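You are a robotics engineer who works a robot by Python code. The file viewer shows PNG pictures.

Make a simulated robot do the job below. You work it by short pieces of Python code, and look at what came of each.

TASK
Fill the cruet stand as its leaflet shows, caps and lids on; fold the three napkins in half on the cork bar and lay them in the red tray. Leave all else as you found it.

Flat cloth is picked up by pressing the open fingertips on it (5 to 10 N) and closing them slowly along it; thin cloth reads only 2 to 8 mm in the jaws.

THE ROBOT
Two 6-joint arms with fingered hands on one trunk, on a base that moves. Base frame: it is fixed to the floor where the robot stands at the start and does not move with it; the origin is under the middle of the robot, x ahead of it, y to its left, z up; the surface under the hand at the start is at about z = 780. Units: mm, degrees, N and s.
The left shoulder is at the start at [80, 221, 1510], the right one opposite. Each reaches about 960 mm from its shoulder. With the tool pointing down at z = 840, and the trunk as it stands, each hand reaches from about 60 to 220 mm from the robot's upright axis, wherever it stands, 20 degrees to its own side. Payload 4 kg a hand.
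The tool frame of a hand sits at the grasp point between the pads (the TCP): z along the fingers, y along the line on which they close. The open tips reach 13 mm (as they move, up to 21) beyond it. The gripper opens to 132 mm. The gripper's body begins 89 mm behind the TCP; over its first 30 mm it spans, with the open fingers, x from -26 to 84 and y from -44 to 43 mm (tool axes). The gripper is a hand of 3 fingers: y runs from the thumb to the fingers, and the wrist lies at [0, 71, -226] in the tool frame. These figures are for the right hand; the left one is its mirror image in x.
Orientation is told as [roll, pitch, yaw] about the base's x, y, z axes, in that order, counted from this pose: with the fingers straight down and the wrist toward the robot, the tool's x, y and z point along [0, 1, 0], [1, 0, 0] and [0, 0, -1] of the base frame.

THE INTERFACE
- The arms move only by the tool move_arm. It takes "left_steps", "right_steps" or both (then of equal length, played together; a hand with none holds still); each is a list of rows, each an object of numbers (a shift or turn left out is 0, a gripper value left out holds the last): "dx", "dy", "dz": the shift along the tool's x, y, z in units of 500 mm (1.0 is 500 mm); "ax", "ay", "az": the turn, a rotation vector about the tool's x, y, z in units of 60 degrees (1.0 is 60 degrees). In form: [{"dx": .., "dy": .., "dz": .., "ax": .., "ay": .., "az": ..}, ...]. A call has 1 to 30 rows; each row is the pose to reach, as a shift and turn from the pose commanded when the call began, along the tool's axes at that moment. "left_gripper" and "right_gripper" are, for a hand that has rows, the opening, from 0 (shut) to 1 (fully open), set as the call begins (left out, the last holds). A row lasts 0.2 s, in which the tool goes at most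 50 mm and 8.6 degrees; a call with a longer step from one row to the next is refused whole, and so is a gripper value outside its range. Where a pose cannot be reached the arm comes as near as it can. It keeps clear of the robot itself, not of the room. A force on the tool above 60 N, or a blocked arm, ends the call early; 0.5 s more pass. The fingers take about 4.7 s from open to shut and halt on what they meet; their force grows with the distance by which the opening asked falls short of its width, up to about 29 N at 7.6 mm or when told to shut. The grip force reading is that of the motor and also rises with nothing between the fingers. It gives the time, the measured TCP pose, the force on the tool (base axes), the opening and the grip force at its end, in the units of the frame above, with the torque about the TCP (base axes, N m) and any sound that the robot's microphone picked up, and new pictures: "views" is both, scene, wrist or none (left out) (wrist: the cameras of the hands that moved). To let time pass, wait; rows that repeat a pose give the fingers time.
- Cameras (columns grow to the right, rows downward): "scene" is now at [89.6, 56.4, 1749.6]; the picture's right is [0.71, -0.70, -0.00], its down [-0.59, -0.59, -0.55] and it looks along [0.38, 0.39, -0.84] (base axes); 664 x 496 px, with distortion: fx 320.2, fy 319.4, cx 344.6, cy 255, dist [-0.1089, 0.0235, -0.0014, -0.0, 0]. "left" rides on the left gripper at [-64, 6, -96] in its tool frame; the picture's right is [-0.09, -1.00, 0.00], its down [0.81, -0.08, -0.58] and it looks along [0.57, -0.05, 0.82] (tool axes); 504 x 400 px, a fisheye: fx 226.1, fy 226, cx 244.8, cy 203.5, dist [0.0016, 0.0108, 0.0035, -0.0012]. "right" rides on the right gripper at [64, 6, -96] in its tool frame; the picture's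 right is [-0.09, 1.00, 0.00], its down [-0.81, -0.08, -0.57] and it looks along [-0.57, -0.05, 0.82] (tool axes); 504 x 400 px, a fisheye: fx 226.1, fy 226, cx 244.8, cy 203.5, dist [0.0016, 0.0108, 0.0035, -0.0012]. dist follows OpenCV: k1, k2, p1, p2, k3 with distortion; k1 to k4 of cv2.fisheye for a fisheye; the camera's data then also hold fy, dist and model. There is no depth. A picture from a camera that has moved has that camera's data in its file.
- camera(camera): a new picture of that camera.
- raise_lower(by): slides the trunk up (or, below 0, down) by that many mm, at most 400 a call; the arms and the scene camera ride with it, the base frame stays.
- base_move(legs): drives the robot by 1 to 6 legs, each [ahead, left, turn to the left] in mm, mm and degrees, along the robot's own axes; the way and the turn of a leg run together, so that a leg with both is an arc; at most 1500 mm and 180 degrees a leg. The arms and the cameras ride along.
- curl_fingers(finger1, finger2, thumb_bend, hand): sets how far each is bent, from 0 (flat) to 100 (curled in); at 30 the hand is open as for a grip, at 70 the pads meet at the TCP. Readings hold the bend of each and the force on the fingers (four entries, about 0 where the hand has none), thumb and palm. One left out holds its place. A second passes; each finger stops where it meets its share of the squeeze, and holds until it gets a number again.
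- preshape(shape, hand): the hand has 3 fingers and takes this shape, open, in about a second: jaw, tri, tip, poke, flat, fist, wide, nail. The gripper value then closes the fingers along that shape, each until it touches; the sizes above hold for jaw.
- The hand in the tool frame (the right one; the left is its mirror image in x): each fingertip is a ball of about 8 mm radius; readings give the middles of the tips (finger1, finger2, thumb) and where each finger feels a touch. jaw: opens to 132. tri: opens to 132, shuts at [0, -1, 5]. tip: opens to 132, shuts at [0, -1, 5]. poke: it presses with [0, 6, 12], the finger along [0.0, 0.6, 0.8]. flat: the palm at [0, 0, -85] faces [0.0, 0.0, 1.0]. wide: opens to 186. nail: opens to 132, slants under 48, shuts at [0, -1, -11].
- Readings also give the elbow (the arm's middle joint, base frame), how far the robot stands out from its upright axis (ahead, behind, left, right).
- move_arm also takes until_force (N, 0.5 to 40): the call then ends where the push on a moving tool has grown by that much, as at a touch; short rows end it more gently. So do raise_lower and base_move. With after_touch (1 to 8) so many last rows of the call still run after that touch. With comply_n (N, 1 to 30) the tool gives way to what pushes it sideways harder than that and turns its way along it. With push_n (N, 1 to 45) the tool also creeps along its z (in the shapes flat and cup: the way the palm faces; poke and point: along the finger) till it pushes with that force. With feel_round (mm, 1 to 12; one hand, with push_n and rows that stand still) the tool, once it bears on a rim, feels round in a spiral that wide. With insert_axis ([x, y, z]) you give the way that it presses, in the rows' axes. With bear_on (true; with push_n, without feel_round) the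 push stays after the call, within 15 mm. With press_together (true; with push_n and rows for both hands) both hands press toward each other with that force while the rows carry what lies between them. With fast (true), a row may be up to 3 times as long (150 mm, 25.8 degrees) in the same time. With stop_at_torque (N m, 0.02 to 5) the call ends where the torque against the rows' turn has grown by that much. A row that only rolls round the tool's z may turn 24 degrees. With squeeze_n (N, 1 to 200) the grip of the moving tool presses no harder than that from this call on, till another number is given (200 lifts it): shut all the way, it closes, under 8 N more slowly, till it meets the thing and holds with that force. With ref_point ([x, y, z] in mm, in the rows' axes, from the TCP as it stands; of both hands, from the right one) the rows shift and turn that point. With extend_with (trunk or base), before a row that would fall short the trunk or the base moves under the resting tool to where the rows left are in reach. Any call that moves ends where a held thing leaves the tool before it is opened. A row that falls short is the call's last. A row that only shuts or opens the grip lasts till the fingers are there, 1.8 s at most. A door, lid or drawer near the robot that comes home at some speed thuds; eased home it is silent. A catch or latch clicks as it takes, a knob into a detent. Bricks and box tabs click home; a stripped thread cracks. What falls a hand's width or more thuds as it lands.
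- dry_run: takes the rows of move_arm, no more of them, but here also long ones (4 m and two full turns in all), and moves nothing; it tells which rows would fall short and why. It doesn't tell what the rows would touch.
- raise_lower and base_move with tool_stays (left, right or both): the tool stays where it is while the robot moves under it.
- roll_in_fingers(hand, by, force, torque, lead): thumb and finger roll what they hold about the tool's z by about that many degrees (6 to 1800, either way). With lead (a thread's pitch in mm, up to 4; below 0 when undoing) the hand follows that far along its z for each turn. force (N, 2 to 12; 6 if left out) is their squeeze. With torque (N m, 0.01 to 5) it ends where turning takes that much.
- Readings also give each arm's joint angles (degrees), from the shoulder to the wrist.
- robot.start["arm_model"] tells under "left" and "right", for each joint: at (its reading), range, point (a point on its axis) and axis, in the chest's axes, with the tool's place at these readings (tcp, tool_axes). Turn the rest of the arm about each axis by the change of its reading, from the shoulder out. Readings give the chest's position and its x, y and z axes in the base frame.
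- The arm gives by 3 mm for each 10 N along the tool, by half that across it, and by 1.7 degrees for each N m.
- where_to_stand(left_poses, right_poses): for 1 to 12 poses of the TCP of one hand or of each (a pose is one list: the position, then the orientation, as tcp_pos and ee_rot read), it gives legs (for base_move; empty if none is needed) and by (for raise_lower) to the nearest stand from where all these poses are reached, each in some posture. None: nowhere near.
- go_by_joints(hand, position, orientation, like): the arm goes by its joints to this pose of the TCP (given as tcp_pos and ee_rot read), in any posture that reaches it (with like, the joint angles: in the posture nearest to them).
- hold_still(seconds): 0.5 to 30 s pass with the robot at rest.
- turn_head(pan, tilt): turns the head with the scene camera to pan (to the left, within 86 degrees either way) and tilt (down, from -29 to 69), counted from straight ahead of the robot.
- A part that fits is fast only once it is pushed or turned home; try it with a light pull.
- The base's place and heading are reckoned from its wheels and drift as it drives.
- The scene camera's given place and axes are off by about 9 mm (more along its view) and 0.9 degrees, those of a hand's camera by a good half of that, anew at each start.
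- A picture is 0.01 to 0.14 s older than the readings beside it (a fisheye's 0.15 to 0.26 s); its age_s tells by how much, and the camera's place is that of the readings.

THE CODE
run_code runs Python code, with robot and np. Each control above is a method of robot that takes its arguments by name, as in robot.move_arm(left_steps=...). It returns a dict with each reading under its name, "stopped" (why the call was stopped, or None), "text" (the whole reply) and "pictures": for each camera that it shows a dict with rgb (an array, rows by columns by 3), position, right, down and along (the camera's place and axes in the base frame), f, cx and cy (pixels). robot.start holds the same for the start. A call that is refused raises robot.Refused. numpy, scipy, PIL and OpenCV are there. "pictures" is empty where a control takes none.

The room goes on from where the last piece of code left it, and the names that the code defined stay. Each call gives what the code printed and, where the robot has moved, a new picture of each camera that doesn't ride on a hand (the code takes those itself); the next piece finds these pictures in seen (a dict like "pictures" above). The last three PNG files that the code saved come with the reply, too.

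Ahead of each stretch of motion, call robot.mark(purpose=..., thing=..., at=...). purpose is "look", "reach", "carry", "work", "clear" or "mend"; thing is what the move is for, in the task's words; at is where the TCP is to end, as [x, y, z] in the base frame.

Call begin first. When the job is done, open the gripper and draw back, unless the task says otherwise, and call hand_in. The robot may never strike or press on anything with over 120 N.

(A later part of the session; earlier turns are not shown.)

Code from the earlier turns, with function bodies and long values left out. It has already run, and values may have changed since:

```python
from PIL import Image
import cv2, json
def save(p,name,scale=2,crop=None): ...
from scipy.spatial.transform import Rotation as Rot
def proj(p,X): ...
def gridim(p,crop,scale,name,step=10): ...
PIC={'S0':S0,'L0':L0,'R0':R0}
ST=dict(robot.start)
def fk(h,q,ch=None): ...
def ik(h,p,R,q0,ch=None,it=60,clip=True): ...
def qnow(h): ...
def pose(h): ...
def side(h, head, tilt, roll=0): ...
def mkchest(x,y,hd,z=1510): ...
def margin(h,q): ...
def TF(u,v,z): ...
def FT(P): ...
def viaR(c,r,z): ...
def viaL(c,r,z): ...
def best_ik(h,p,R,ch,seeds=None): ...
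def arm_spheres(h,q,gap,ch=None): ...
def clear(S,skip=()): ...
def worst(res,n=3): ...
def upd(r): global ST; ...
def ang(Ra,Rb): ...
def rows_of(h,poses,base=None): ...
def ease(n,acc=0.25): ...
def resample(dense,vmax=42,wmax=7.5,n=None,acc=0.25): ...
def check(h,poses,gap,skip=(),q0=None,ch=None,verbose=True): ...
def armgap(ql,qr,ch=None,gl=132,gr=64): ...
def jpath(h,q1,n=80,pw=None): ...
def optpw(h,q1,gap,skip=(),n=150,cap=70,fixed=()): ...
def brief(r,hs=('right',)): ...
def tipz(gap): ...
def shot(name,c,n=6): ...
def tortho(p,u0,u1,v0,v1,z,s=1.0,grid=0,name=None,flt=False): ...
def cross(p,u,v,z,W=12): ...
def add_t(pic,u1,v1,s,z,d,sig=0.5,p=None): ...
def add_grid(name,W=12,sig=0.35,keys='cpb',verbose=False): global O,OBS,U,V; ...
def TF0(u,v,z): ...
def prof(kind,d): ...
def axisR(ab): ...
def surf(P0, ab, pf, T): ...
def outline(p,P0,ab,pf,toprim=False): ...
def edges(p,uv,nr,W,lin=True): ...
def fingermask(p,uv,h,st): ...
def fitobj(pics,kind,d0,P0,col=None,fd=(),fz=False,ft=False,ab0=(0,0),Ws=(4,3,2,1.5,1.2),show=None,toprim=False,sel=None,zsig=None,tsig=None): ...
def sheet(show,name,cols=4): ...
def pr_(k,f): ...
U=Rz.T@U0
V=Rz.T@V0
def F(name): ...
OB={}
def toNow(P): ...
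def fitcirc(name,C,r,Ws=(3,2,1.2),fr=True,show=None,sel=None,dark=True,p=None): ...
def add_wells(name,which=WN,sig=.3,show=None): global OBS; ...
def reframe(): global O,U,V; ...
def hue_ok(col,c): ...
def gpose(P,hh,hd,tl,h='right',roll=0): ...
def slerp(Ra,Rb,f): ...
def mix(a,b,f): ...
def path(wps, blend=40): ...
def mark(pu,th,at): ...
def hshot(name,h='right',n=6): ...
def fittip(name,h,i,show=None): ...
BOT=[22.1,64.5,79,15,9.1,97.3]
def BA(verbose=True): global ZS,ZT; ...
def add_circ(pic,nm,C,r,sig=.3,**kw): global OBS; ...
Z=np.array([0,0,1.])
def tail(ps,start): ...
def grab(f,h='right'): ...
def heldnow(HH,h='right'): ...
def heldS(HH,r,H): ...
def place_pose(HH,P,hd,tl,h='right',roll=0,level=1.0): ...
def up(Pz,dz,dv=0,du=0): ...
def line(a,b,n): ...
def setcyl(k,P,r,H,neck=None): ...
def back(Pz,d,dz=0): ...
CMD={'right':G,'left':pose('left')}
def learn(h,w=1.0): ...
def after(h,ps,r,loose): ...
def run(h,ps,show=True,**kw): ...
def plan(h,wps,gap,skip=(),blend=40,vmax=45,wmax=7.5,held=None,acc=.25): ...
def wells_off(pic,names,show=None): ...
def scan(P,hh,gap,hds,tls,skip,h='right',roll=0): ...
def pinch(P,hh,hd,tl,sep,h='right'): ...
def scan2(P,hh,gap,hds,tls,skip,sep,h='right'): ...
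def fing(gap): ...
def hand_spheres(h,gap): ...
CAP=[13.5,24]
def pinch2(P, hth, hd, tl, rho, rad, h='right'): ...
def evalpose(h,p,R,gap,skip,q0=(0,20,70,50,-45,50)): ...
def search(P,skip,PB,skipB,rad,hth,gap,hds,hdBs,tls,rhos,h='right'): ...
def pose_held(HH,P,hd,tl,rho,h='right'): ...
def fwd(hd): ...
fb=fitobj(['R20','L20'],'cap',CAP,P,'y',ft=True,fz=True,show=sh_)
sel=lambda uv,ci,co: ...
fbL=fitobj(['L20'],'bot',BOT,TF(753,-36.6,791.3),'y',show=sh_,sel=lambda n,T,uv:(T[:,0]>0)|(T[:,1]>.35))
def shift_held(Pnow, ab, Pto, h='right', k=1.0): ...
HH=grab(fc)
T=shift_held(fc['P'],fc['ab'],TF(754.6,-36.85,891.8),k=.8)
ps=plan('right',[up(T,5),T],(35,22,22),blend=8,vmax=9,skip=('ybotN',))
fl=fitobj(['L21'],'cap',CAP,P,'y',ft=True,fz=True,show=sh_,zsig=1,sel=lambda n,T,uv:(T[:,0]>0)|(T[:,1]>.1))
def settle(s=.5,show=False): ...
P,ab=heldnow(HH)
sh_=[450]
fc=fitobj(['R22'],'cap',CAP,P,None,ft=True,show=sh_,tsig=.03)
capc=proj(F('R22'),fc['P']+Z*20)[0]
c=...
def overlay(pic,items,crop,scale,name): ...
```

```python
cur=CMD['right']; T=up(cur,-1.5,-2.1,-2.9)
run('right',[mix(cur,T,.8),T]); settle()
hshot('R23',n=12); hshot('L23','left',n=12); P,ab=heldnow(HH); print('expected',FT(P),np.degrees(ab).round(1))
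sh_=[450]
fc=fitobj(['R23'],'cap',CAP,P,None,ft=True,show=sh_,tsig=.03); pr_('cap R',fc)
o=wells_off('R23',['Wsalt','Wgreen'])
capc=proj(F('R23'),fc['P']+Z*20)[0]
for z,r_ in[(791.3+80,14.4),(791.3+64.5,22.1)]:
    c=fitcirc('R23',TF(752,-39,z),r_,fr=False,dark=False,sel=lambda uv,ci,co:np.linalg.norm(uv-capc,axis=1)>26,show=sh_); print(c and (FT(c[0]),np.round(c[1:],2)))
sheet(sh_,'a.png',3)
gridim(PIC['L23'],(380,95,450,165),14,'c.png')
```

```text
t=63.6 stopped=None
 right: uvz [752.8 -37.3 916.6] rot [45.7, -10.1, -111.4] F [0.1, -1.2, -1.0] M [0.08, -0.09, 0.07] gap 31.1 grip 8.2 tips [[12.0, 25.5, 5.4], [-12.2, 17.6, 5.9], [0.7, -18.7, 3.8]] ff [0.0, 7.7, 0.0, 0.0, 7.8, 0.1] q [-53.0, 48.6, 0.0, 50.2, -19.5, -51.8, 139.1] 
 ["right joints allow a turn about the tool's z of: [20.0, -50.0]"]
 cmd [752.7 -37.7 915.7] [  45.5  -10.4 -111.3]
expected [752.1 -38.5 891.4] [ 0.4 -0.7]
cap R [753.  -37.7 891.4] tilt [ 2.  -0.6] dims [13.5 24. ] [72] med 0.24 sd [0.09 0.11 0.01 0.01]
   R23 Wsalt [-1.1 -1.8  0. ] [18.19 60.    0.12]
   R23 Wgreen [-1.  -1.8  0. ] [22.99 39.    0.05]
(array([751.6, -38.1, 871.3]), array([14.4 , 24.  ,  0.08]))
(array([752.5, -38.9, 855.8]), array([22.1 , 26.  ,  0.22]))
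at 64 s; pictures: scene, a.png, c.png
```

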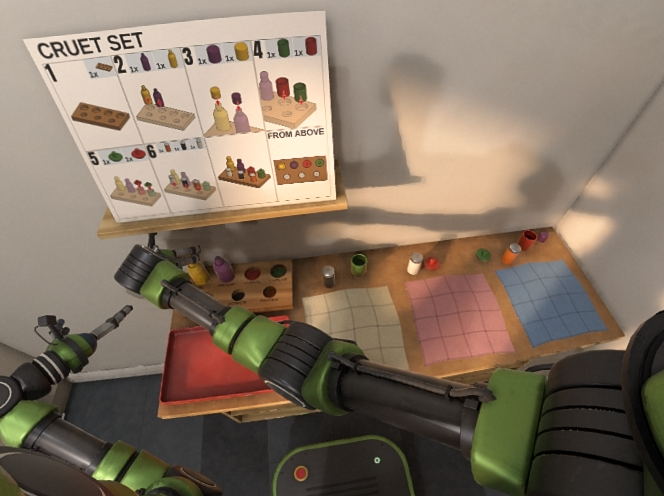

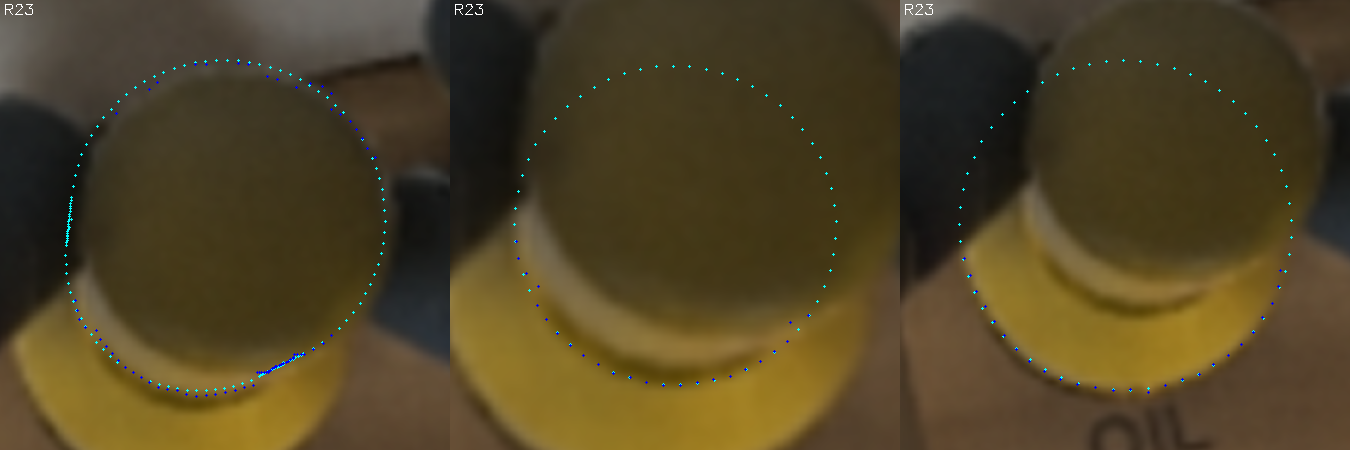

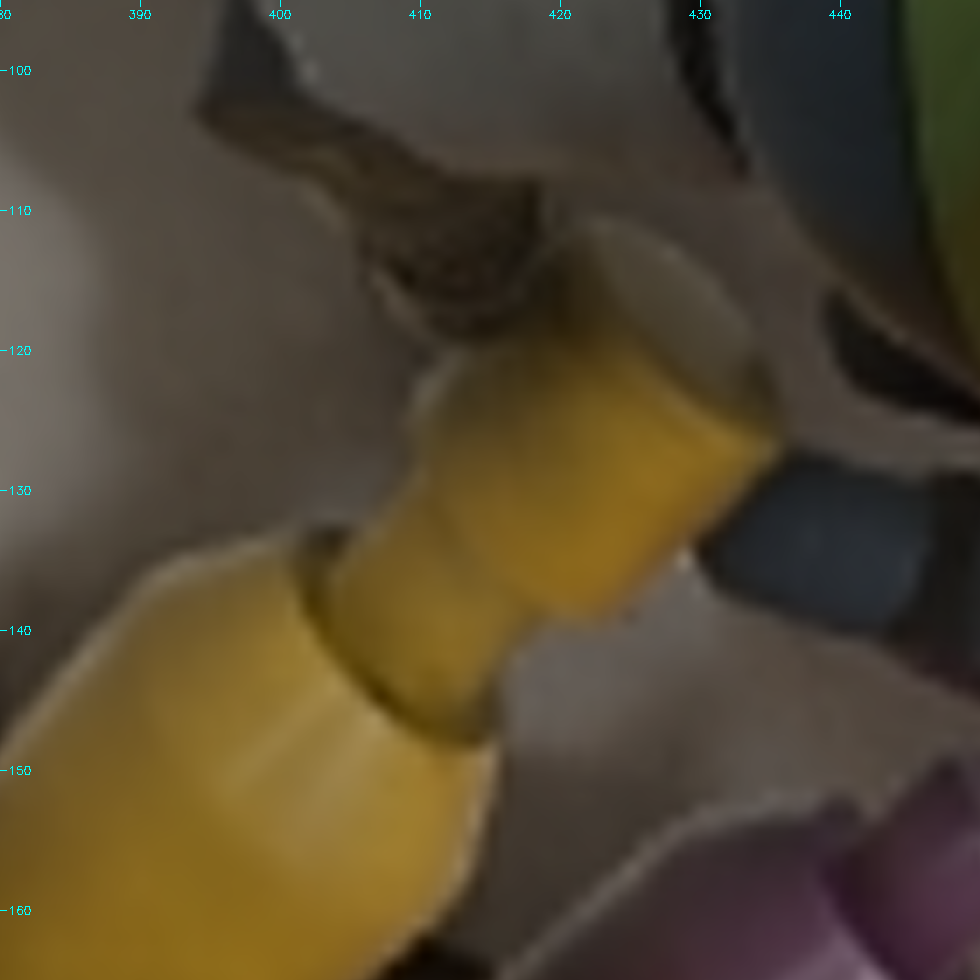

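```python
mark('work','yellow cap',CMD['right'][0]-Z*20)
cur=CMD['right']; r=run('right',line(cur,up(cur,-23),10),until_force=6); print(FT(heldnow(HH)[0]),r.get('right_touch'))
hshot('R24'); hshot('L24','left'); gridim(PIC['L24'],(380,95,450,165),10,'c.png'); gridim(PIC['R24'],(190,150,290,250),7,'b.png')
```

```text
t=66.7 stopped=None
 right: uvz [752.5 -38.1 894.7] rot [45.7, -10.3, -111.4] F [-0.3, -1.9, 2.8] M [0.16, -0.09, 0.16] gap 32.9 grip 3.3 tips [[12.0, 25.5, 5.4], [-12.2, 17.6, 5.9], [0.2, -20.9, 4.6]] ff [0.1, 3.5, 0.1, 0.0, 3.1, 0.1] q [-53.0, 48.5, 0.0, 46.6, -20.6, -48.6, 140.6] 
 ["right joints allow a turn about the tool's z of: [20.0, -40.0]"]
 cmd [752.6 -37.8 893. ] [  45.5  -10.4 -111.3]
[751.9 -39.  869.8] [None, [-10.6, 11.3, 5.2], [-2.2, -13.9, 5.9]]
at 67 s; pictures: scene, c.png, b.png
```

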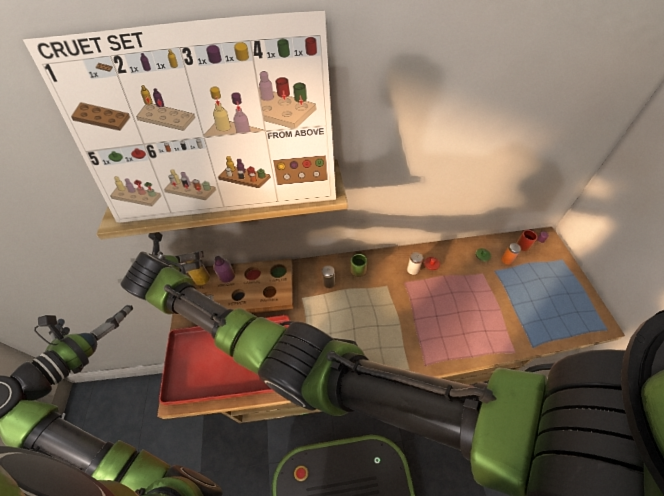

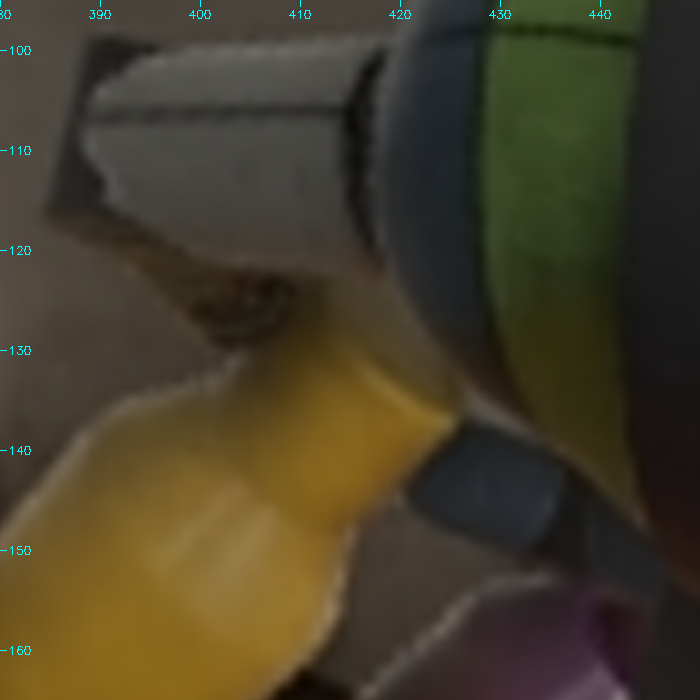

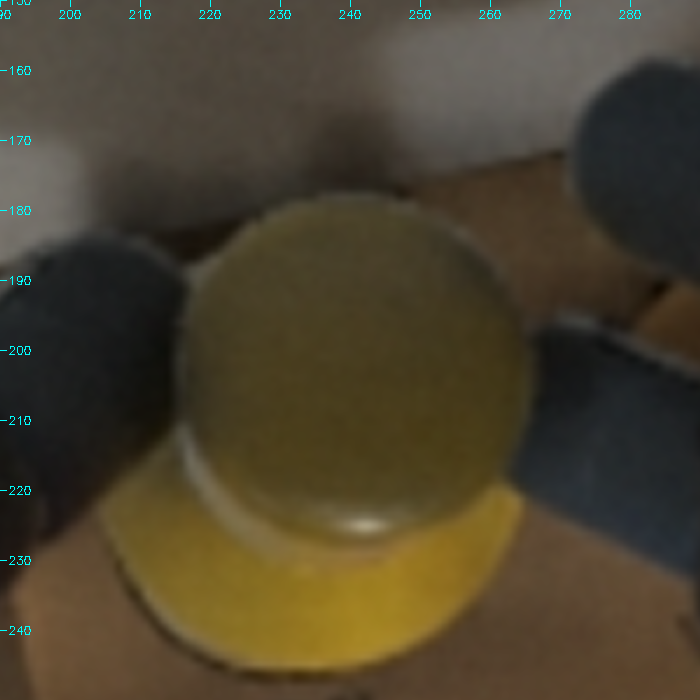

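```python
r=upd(robot.curl_fingers(finger2=67.5,thumb_bend=65.7,hand='right')); brief(r)
cur=CMD['right']; r=run('right',line(cur,up(cur,-5),5),until_force=10,squeeze_n=24); print(FT(heldnow(HH)[0]),r.get('right_touch')); print([k for k in r if 'sound' in k or 'hear' in k])
hshot('R25'); hshot('L25','left'); gridim(PIC['L25'],(380,95,450,165),10,'c.png'); gridim(PIC['R25'],(190,150,290,250),7,'b.png')
```

```text
t=67.7 stopped=None
 right: uvz [753.2 -38.  895.1] rot [45.7, -10.3, -111.4] F [-0.5, -0.8, 2.7] M [0.09, -0.13, 0.11] gap 28.4 grip 8.2 tips [[12.0, 25.5, 5.4], [-12.0, 19.7, 7.3], [-0.3, -16.3, 4.7]] ff [0.0, 7.9, 0.1, 0.0, 8.7, 0.0] q [-53.0, 48.7, 0.0, 46.4, -20.7, -48.5, 140.7] 
 []
t=69.2 stopped=None
 right: uvz [753.9 -37.5 892.2] rot [45.9, -10.2, -111.4] F [0.3, -0.8, 7.2] M [0.05, -0.17, 0.11] gap 31.1 grip 8.0 tips [[12.0, 25.5, 5.4], [-12.1, 16.8, 5.7], [0.4, -19.8, 4.1]] ff [0.0, 7.7, 0.0, 0.0, 8.3, 0.0] q [-53.0, 48.9, 0.0, 45.4, -21.0, -47.6, 141.1] 
 ["right joints allow a turn about the tool's z of: [20.0, -40.0]"]
 cmd [752.6 -37.8 888. ] [  45.5  -10.4 -111.3]
[753.3 -38.4 867.3] [None, [-10.8, 12.2, 5.6], [-1.3, -12.5, 4.1]]
[]
at 69 s; pictures: scene, c.png, b.png
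```

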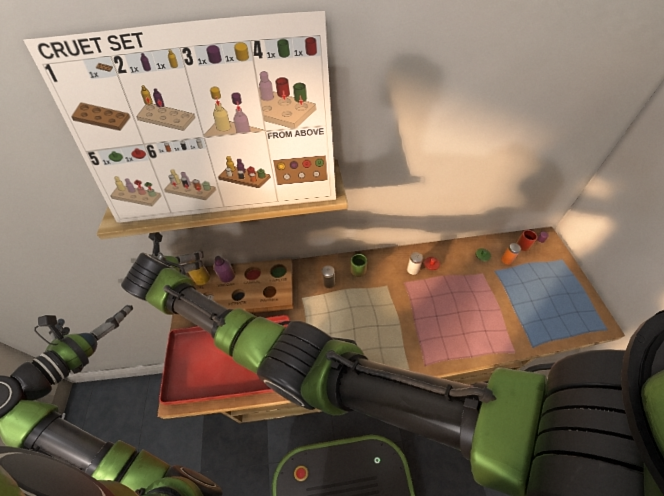

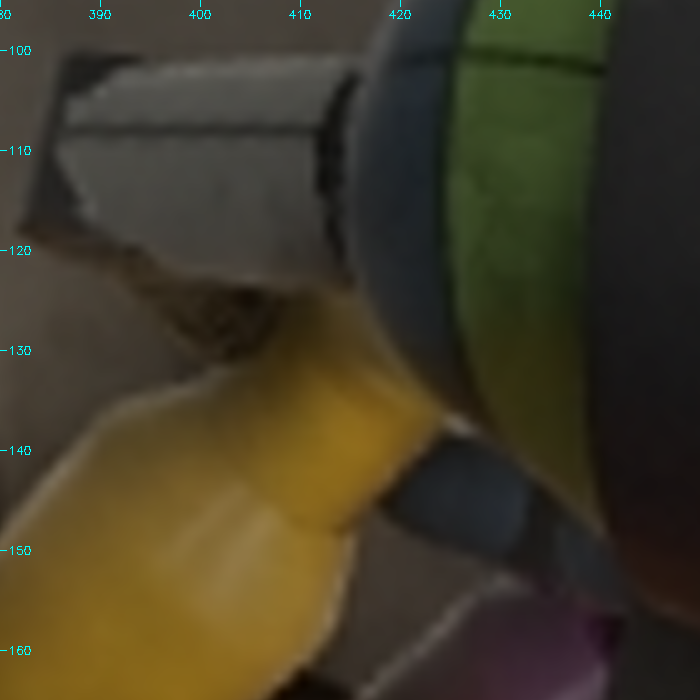

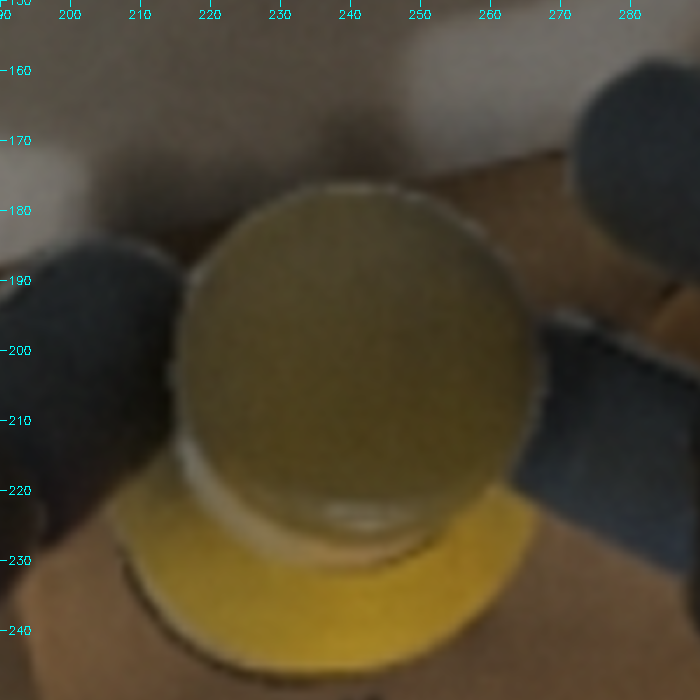

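```python
cur=CMD['right']; r=run('right',line(cur,up(cur,-3),3),until_force=6)
cur=CMD['right']; T=(np.r_[cur[0][:2],901.5],cur[1]); r=run('right',line(cur,T,6)); settle(show=True)
hshot('R26'); hshot('L26','left')
a=gridim(PIC['L25'],(360,100,450,190),7,None); b=gridim(PIC['L26'],(360,100,450,190),7,None); Image.fromarray(np.hstack([a,b])).save('c.png'); gridim(PIC['R26'],(190,150,290,250),7,'b.png')
```

```text
t=70.3 stopped=None
 right: uvz [753.8 -37.6 890.8] rot [45.9, -10.1, -111.3] F [0.3, -0.7, 8.3] M [0.12, -0.18, 0.2] gap 31.1 grip 8.4 tips [[12.0, 25.5, 5.4], [-12.1, 16.8, 5.7], [0.4, -19.8, 4.1]] ff [0.0, 7.5, 0.0, 0.1, 8.7, 0.0] q [-53.0, 48.8, 0.0, 45.2, -21.1, -47.3, 141.2] 
 ["right joints allow a turn about the tool's z of: [20.0, -40.0]"]
 cmd [752.6 -37.8 885. ] [  45.5  -10.4 -111.3]
t=71.9 stopped=None
 right: uvz [752.4 -37.3 901.1] rot [45.6, -10.4, -111.3] F [0.4, -1.3, -1.2] M [0.09, -0.09, 0.1] gap 31.1 grip 6.9 tips [[12.0, 25.5, 5.4], [-11.7, 16.9, 7.2], [0.4, -19.8, 4.1]] ff [0.0, 7.3, 0.1, 0.0, 7.2, 0.0] q [-53.0, 48.6, 0.0, 47.6, -20.2, -49.7, 140.0] 
 ["right joints allow a turn about the tool's z of: [20.0, -50.0]"]
 cmd [752.6 -37.7 901.5] [  45.5  -10.4 -111.3]
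t=72.4 stopped=None
 right: uvz [752.3 -37.2 901. ] rot [45.6, -10.4, -111.4] F [0.5, -1.4, -1.1] M [0.11, -0.08, 0.1] gap 31.1 grip 7.3 tips [[12.0, 25.5, 5.4], [-11.7, 16.9, 7.2], [0.4, -19.8, 4.1]] ff [0.0, 7.1, 0.0, 0.0, 7.2, 0.0] q [-52.9, 48.7, 0.0, 47.6, -20.2, -49.7, 140.0] 
 []
at 72 s; pictures: scene, c.png, b.png
```

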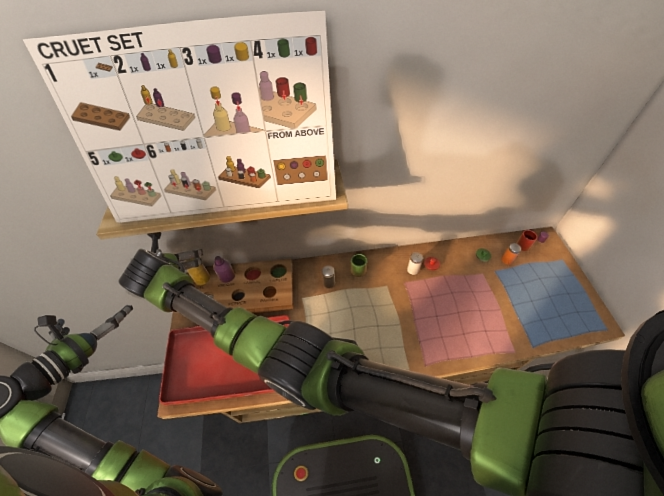

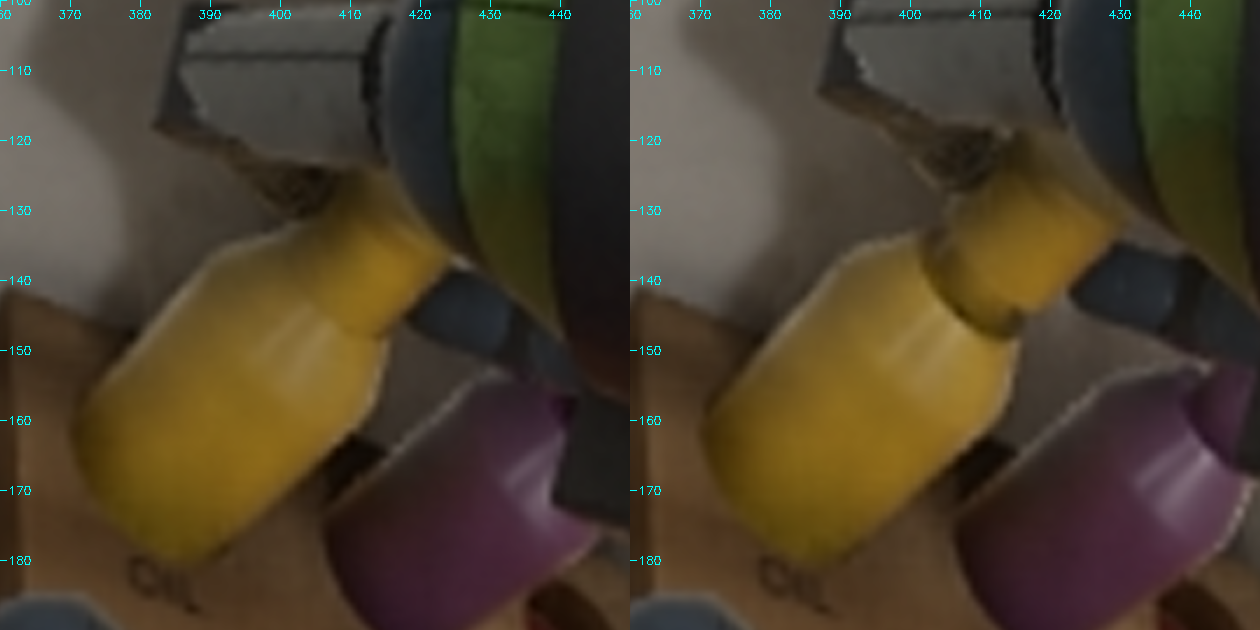

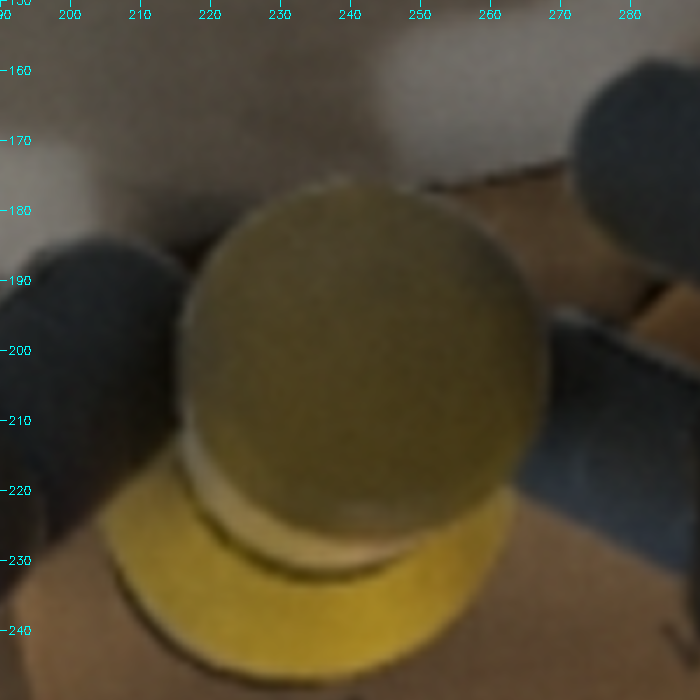

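```python
mark('work','yellow cap',np.r_[CMD['right'][0][:2],893])
cur=CMD['right']; T=(np.r_[cur[0][:2],917.],cur[1]); run('right',line(cur,T,3),show=False)
cur=CMD['right']; T=(np.r_[cur[0][:2],890.],cur[1]); r=run('right',line(cur,T,9),until_force=6)
hshot('L27','left'); hshot('R27'); gridim(PIC['L27'],(360,100,450,190),7,'c.png'); gridim(PIC['R27'],(190,150,290,250),7,'b.png')
```

```text
t=75.6 stopped=None
 right: uvz [752.4 -38.  891.5] rot [45.6, -10.4, -111.4] F [-0.2, -0.6, 0.9] M [0.04, -0.18, 0.08] gap 31.1 grip 7.1 tips [[12.0, 25.5, 5.4], [-11.7, 16.9, 7.2], [0.4, -19.8, 4.1]] ff [0.1, 7.1, 0.0, 0.1, 7.5, 0.0] q [-53.0, 48.6, 0.0, 46.1, -20.7, -48.2, 140.8] 
 ["right joints allow a turn about the tool's z of: [20.0, -40.0]"]
 cmd [752.6 -37.7 890.1] [  45.5  -10.4 -111.3]
at 76 s; pictures: scene, c.png, b.png
```

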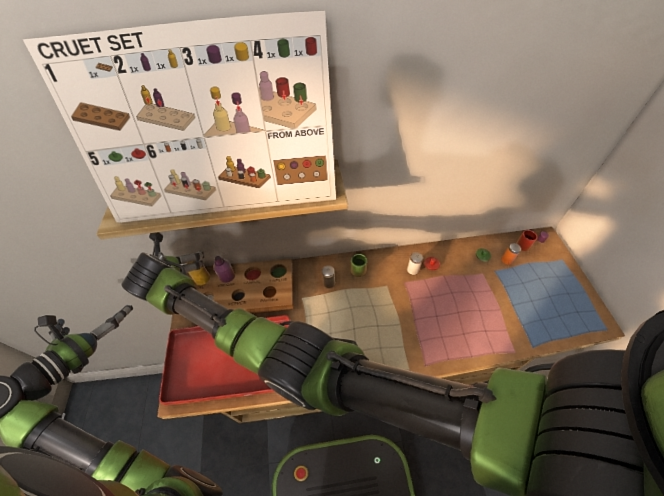

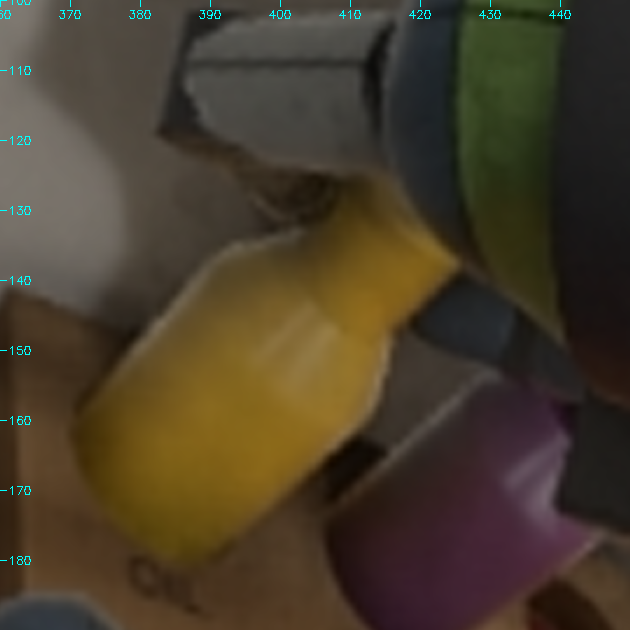

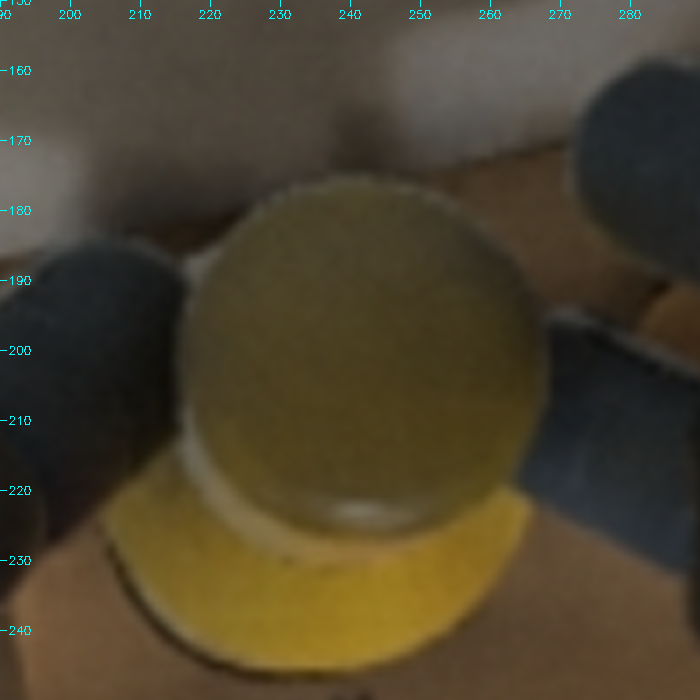

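```python
SEAT=CMD['right']; SEATm=pose('right'); capP=TF(752.2,-38.5,894.6)
r=upd(robot.curl_fingers(finger2=60,thumb_bend=60,hand='right'))
t,R=pose('right'); tipw=t+R@np.array([-12,8.5,5]); d=capP+Z*12.5-tipw; print(FT(tipw),d@U,d@V,d[2])
T=(SEAT[0]+np.r_[d[:2],0]+Z*(d[2]+1.4),SEAT[1])
ps=plan('right',[(np.r_[SEAT[0][:2],T[0][2]],SEAT[1]),T],(35,33,33),blend=6,vmax=14,skip=('ybotN',))
run('right',ps,show=False)
r=upd(robot.curl_fingers(finger2=70,hand='right')); t,R=pose('right'); print([FT(t+R@np.array(a)) for a in ST['right_fingertips']])
hshot('R28'); hshot('L28','left'); gridim(PIC['L28'],(360,100,450,190),7,'c.png'); gridim(PIC['R28'],(190,150,290,250),7,'b.png')
c=fitcirc('R28',capP,13,dark=False); print(c and FT(c[0]))
```

```text
[742.8 -44.3 879.4] 9.42251715823061 5.757222802841092 27.730952565335542
right 16 rows; ik err 0.0 clear [('shelf', 6), ('ybot', 11), ('wall', 18), ('leaf', 22)] q end [-53.0, 52.0, 45.0, -20.0, -50.0, 140.0] min|j6| 48.0 margin 31 max dq 0.9
 rows 6
[array([735.7, -24.7, 928.4]), array([754.4, -38.7, 908.6]), array([785.4, -23.6, 911.2])]
[752.1 -39.3 894.6]
at 79 s; pictures: scene, c.png, b.png
```

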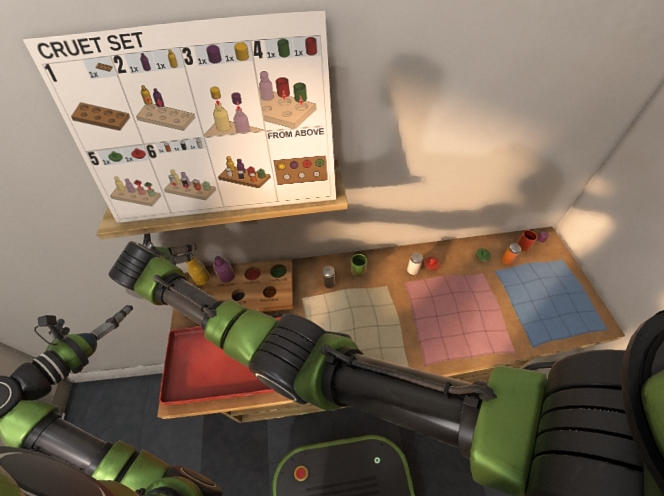

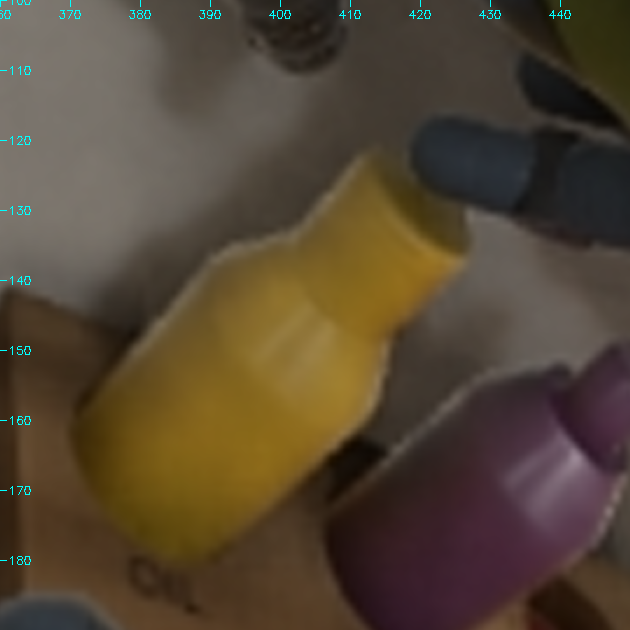

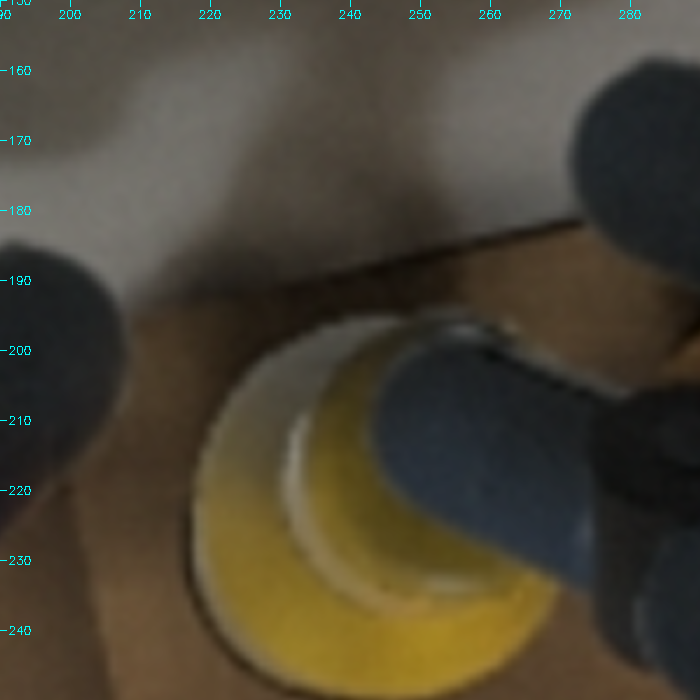

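```python
HOV=CMD['right']; r=run('right',line(HOV,up(HOV,-26),13),until_force=24); print(r.get('right_touch'))
hshot('R29'); hshot('L29','left'); a=gridim(PIC['L28'],(360,100,450,190),7,None); b=gridim(PIC['L29'],(360,100,450,190),7,None); Image.fromarray(np.hstack([a,b])).save('c.png'); gridim(PIC['R29'],(190,150,290,250),7,'b.png')
```

```text
t=81.8 stopped=stopped in row 10 (right hand): the force on the tool changed by as much as was asked; the commanded pose now lies on the row's line, as far along as the tool got
 right: uvz [766.4 -29.6 919.5] rot [46.2, -10.4, -111.4] F [-1.6, -1.6, 2.5] M [0.1, -0.24, 0.17] gap 37.7 grip 1.4 tips [[12.0, 25.5, 5.4], [-12.5, 10.6, 6.5], [0.0, -25.7, 4.8]] ff [0.1, 3.6, 0.0, 0.1, 0.0, 0.0] q [-53.3, 52.7, 0.0, 42.6, -21.3, -48.7, 140.8] 
 ["right joints allow a turn about the tool's z of: [20.0, -40.0]", "stopped in row 10 (right hand): the force on the tool changed by as much as was asked; the commanded pose now lies on the row's line, as far along as the tool got"]
 cmd [766.4 -29.6 919.5] [  46.2  -10.4 -111.4]
[None, [-15.5, 8.6, 14.9], None]
at 82 s; pictures: scene, c.png, b.png
```

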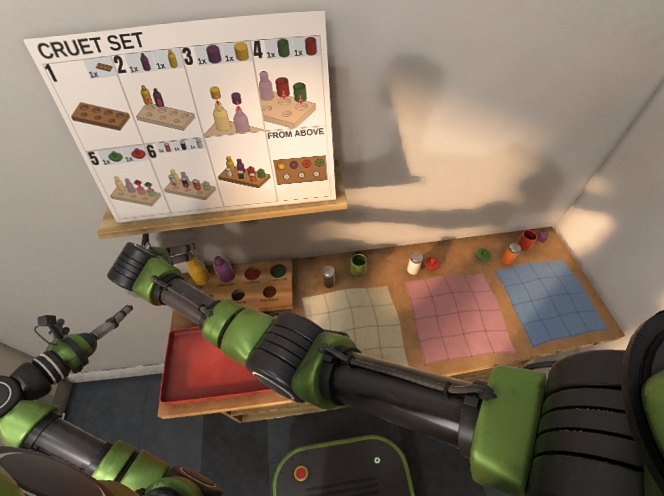

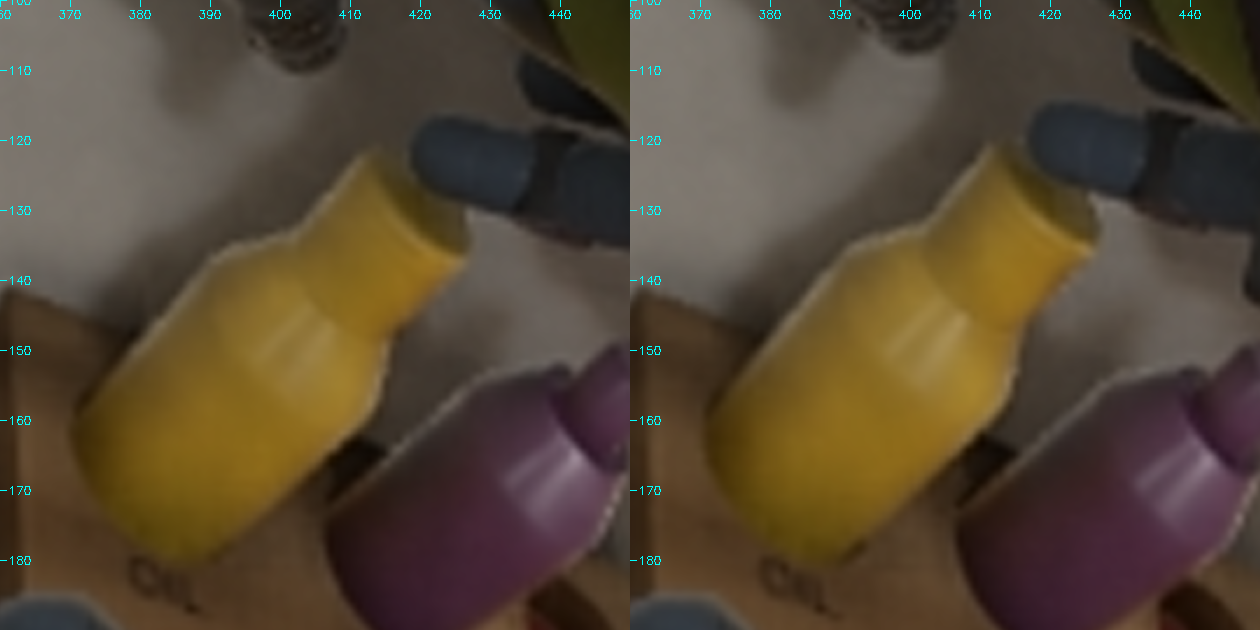

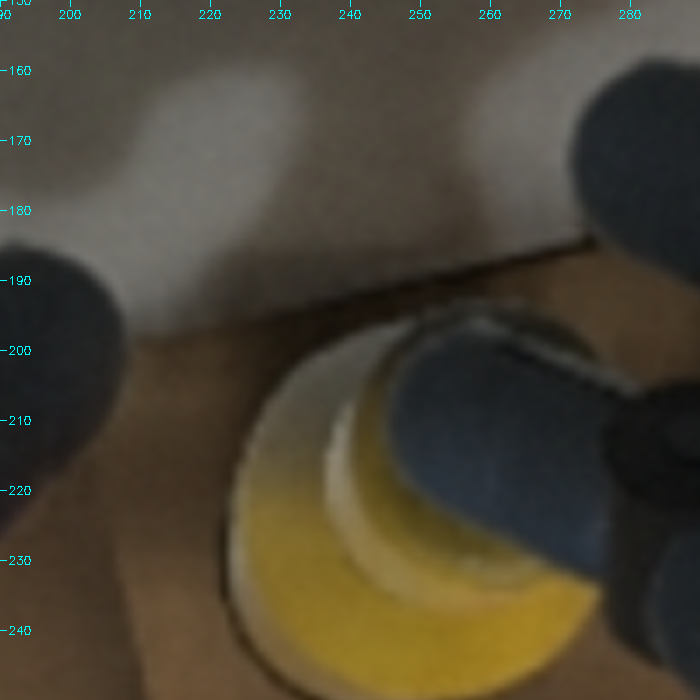

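```python
cur=CMD['right']; A=(np.r_[SEAT[0][:2],923.],SEAT[1])
run('right',tail([(cur[0]+Z*3,cur[1]),mix(up(cur,3.5),A,.6),A],cur),show=False)
r=upd(robot.curl_fingers(finger2=59,thumb_bend=59,hand='right'))
B=(np.r_[SEAT[0][:2],894.],SEAT[1]); run('right',tail(line(CMD['right'],B,3),cur)); 
hshot('R30'); gridim(PIC['R30'],(190,150,290,250),7,'b.png'); t,R=pose('right'); print([FT(t+R@np.array(a)) for a in ST['right_fingertips']])
```

```text
t=85.6 stopped=None
 right: uvz [752.6 -38.6 892.8] rot [45.6, -10.4, -111.3] F [0.0, -1.2, -0.7] M [0.11, -0.15, 0.1] gap 39.1 grip 0.0 tips [[12.0, 25.5, 5.4], [-12.1, 26.5, 6.1], [0.1, -26.8, 4.0]] ff [0.0, 0.1, 0.0, 0.0, 0.0, 0.0] q [-53.1, 48.5, 0.0, 46.5, -20.7, -48.5, 140.7] 
 ["right joints allow a turn about the tool's z of: [20.0, -40.0]"]
 cmd [752.6 -37.9 893.7] [  45.6  -10.4 -111.3]
[array([726.5, -31.4, 902.1]), array([725.6, -48.3, 884.9]), array([777.4, -30.6, 885.3])]
at 86 s; pictures: scene, b.png
```

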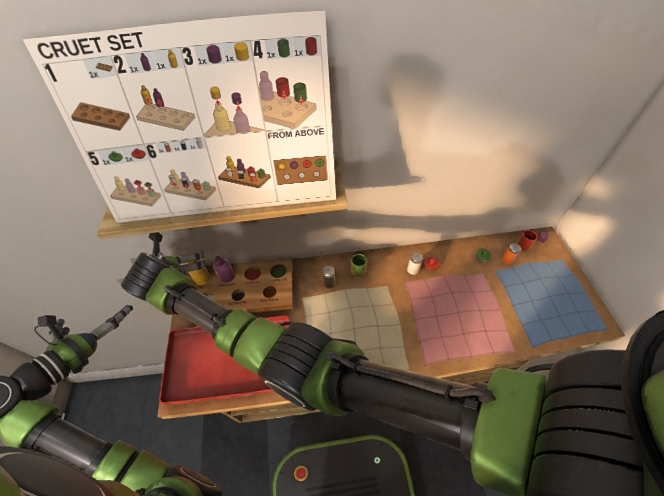

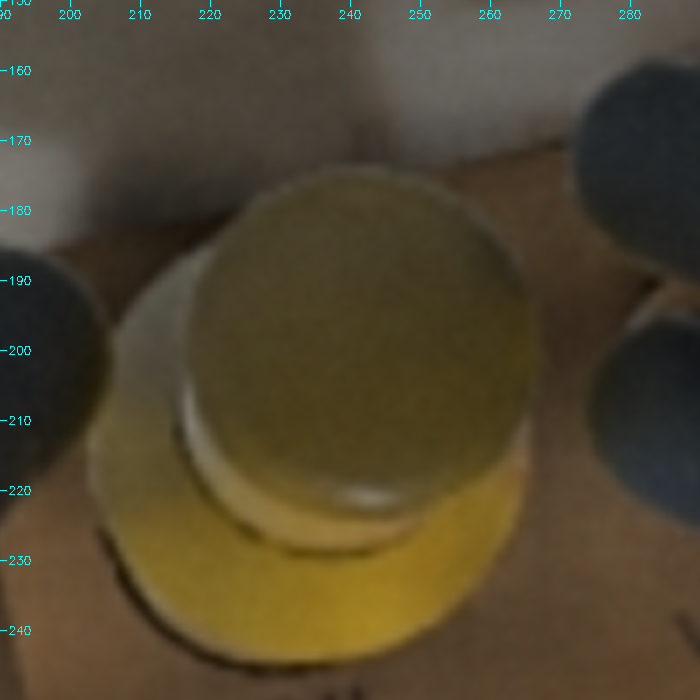

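```python
r=upd(robot.curl_fingers(finger2=66,thumb_bend=64.5,hand='right')); brief(r); hshot('L30','left')
cur=CMD['right']; run('right',line(cur,up(cur,6),3),show=False); settle(show=True)
hshot('L31','left'); hshot('R31'); a=gridim(PIC['L30'],(360,100,450,190),7,None); b=gridim(PIC['L31'],(360,100,450,190),7,None); Image.fromarray(np.hstack([a,b])).save('c.png')
```

```text
t=86.9 stopped=None
 right: uvz [751.8 -37.9 892.8] rot [45.6, -10.5, -111.3] F [-0.8, -1.2, 0.3] M [0.06, -0.21, 0.11] gap 31.6 grip 8.3 tips [[12.0, 25.5, 5.4], [-12.1, 16.4, 6.5], [0.1, -20.0, 4.3]] ff [0.1, 8.6, 0.0, 0.1, 8.6, 0.1] q [-53.0, 48.5, 0.0, 46.5, -20.5, -48.5, 140.5] 
 []
t=88.3 stopped=None
 right: uvz [751.5 -38.  897.9] rot [45.6, -10.4, -111.3] F [-0.6, -1.5, -1.3] M [0.12, -0.24, 0.15] gap 31.6 grip 8.1 tips [[12.0, 25.5, 5.4], [-12.1, 16.4, 6.5], [0.1, -20.0, 4.3]] ff [0.0, 8.4, 0.0, 0.0, 8.6, 0.1] q [-53.0, 48.3, 0.0, 47.7, -20.2, -49.4, 140.0] 
 []
at 88 s; pictures: scene, c.png
```

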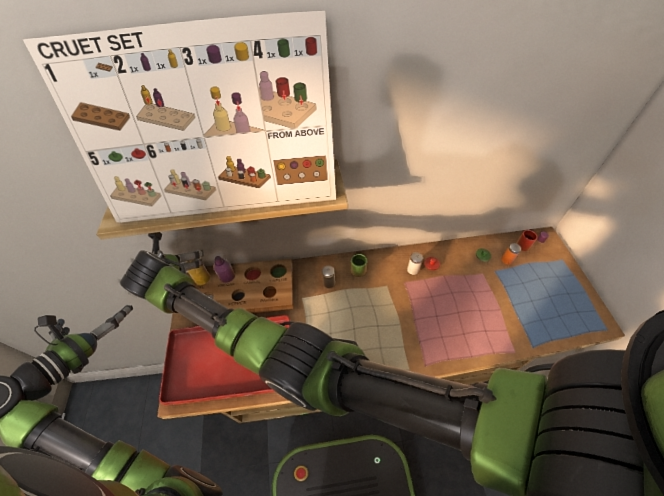

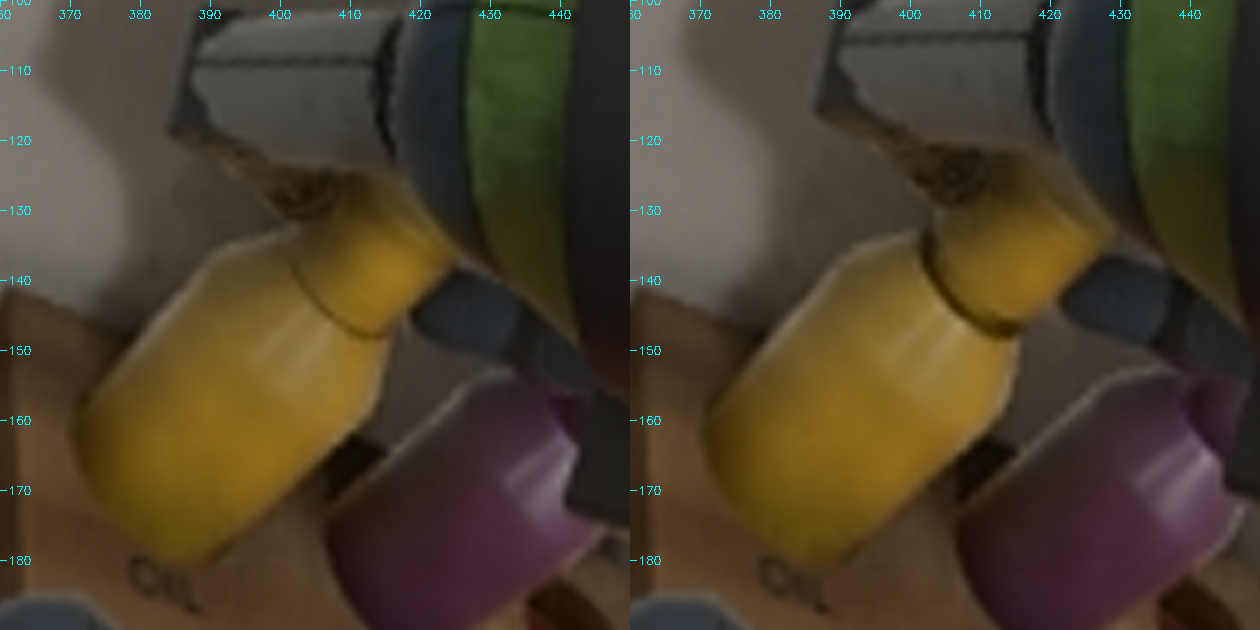

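```python
cur=CMD['right']; run('right',line(cur,up(cur,-9),4))
r=upd(robot.curl_fingers(finger2=58,thumb_bend=58,hand='right'))
setcyl('ybot',TF(752.5,-38.5,790),22,75,(14,107))
TL,RHO=44,9
p_,R_,i=pinch2(np.r_[OB['pcap']['P'][:2],780],18.5,-60,TL,RHO,12.2); G=(p_,R_); print(i,evalpose('right',p_,R_,(35,35,35),('pcap',)))
cur=CMD['right']; Pre=up(back(G,25),45,-5)
w1=up(back(cur,60),0,-50,-10); w2=up(Pre,70,-90,110)
ps=plan('right',[w1,w2,Pre],38,blend=[50,90],vmax=49,acc=.15)
```

```text
t=89.3 stopped=None
 right: uvz [752.5 -38.2 892.2] rot [45.7, -10.3, -111.3] F [-0.4, -1.9, 2.4] M [0.07, -0.19, 0.18] gap 31.6 grip 8.8 tips [[12.0, 25.5, 5.4], [-12.1, 16.4, 6.5], [0.1, -20.0, 4.3]] ff [0.1, 8.7, 0.0, 0.0, 8.6, 0.0] q [-53.0, 48.6, 0.0, 46.1, -20.7, -48.2, 140.7] 
 ["right joints allow a turn about the tool's z of: [20.0, -40.0]"]
 cmd [752.6 -37.9 890.7] [  45.6  -10.4 -111.3]
{'y': np.float64(36.72274784871742), 'hf': np.float64(13.897664734142314), 'inc': np.float64(6.841179826778437)} (np.float64(4.409071420337053), [('rjar', 4), ('wall', 7)], np.float64(48.76672996948398))
right 26 rows; ik err 0.0 clear [('ybotN', 3), ('ybot', 10), ('wall', 20), ('pbot', 22)] q end [45.0, 33.0, 70.0, 34.0, -63.0, 75.0] min|j6| 48.0 margin 14 max dq 28.5
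 rows 29
at 90 s; pictures: scene
```

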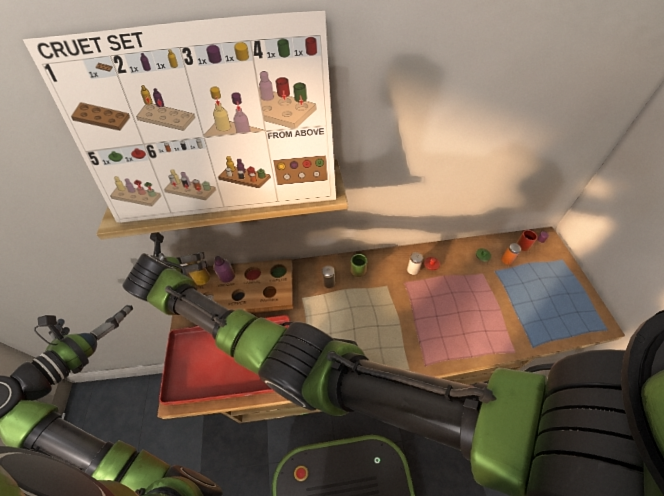

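```python
def plan(h,wps,gap,skip=(),blend=40,vmax=45,wmax=7.5,held=None,acc=.25):
    d=path([CMD[h]]+list(wps),blend); ps=resample(d,vmax,wmax,acc=acc); dd=[d[0]]+resample(d,9,2.5,acc=0); check(h,dd,gap,skip)
    if held is not None:
        W={}
        for p,R in dd:
            for k,v in clear(np.c_[held[:,:3]@R.T+p,held[:,3]],tuple(skip)+('table','stand')).items(): W[k]=min(W.get(k,1e9),v)
        print(' held clear',worst(W,4))
    ps=tail(ps,CMD[h]); print(' rows',len(ps)); return ps
ps=plan('right',[w1,w2,Pre],38,blend=[50,90],vmax=49,acc=.15)
Q=check('right',ps,38,verbose=False); print('arm gap',min(armgap(qnow('left'),q,gr=38) for q in Q))
mark('reach','purple cap',G[0]); run('right',ps); settle()
hshot('R32'); sh_=[450]
f=fitobj(['R32'],'cap',CAP,np.r_[OB['pcap']['P'][:2],779.4],'p',show=sh_,Ws=(8,5,3,2,1.5)); pr_('pcap',f)
c=fitcirc('R32',TF(-219.4,-57.2,831.5),19,dark=False,show=sh_,Ws=(6,4,2,1.2)); print(c and (FT(c[0]),c[1:]))
sheet(sh_,'a.png',2); save(PIC['R32'],'b.png',2)
```

```text
right 130 rows; ik err 0.0 clear [('ybotN', 3), ('ybot', 10), ('wall', 20), ('pbot', 22)] q end [45.0, 33.0, 70.0, 34.0, -63.0, 75.0] min|j6| 48.0 margin 14 max dq 2.9
 rows 29
arm gap 58.26837523796583
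t=97.1 stopped=None
 right: uvz [-282.   -54.8  862.4] rot [43.4, -6.1, -153.1] F [-0.1, -0.9, 0.4] M [0.12, -0.02, 0.05] gap 42.3 grip 0.0 tips [[12.0, 25.5, 5.4], [-12.4, 28.2, 4.4], [0.8, -30.8, 4.6]] ff [0.0, 0.0, 0.0, 0.0, 0.0, 0.1] q [45.4, 33.1, 0.0, 69.5, 34.4, -63.1, 74.7] 
 ["right joints allow a turn about the tool's z of: [60.0, -270.0]"]
 cmd [-281.3  -54.6  863.4] [  43.5   -6.1 -153.2]
pcap [-294.1  -43.9  779.4] tilt [ 0. -0.] dims [13.5 24. ] [77] med 0.2 sd [0.06 0.11]
(array([-218.5,  -58.4,  831.5]), (np.float64(18.78492006688396), 60, 0.0832634383530887))
at 98 s; pictures: scene, a.png, b.png
```

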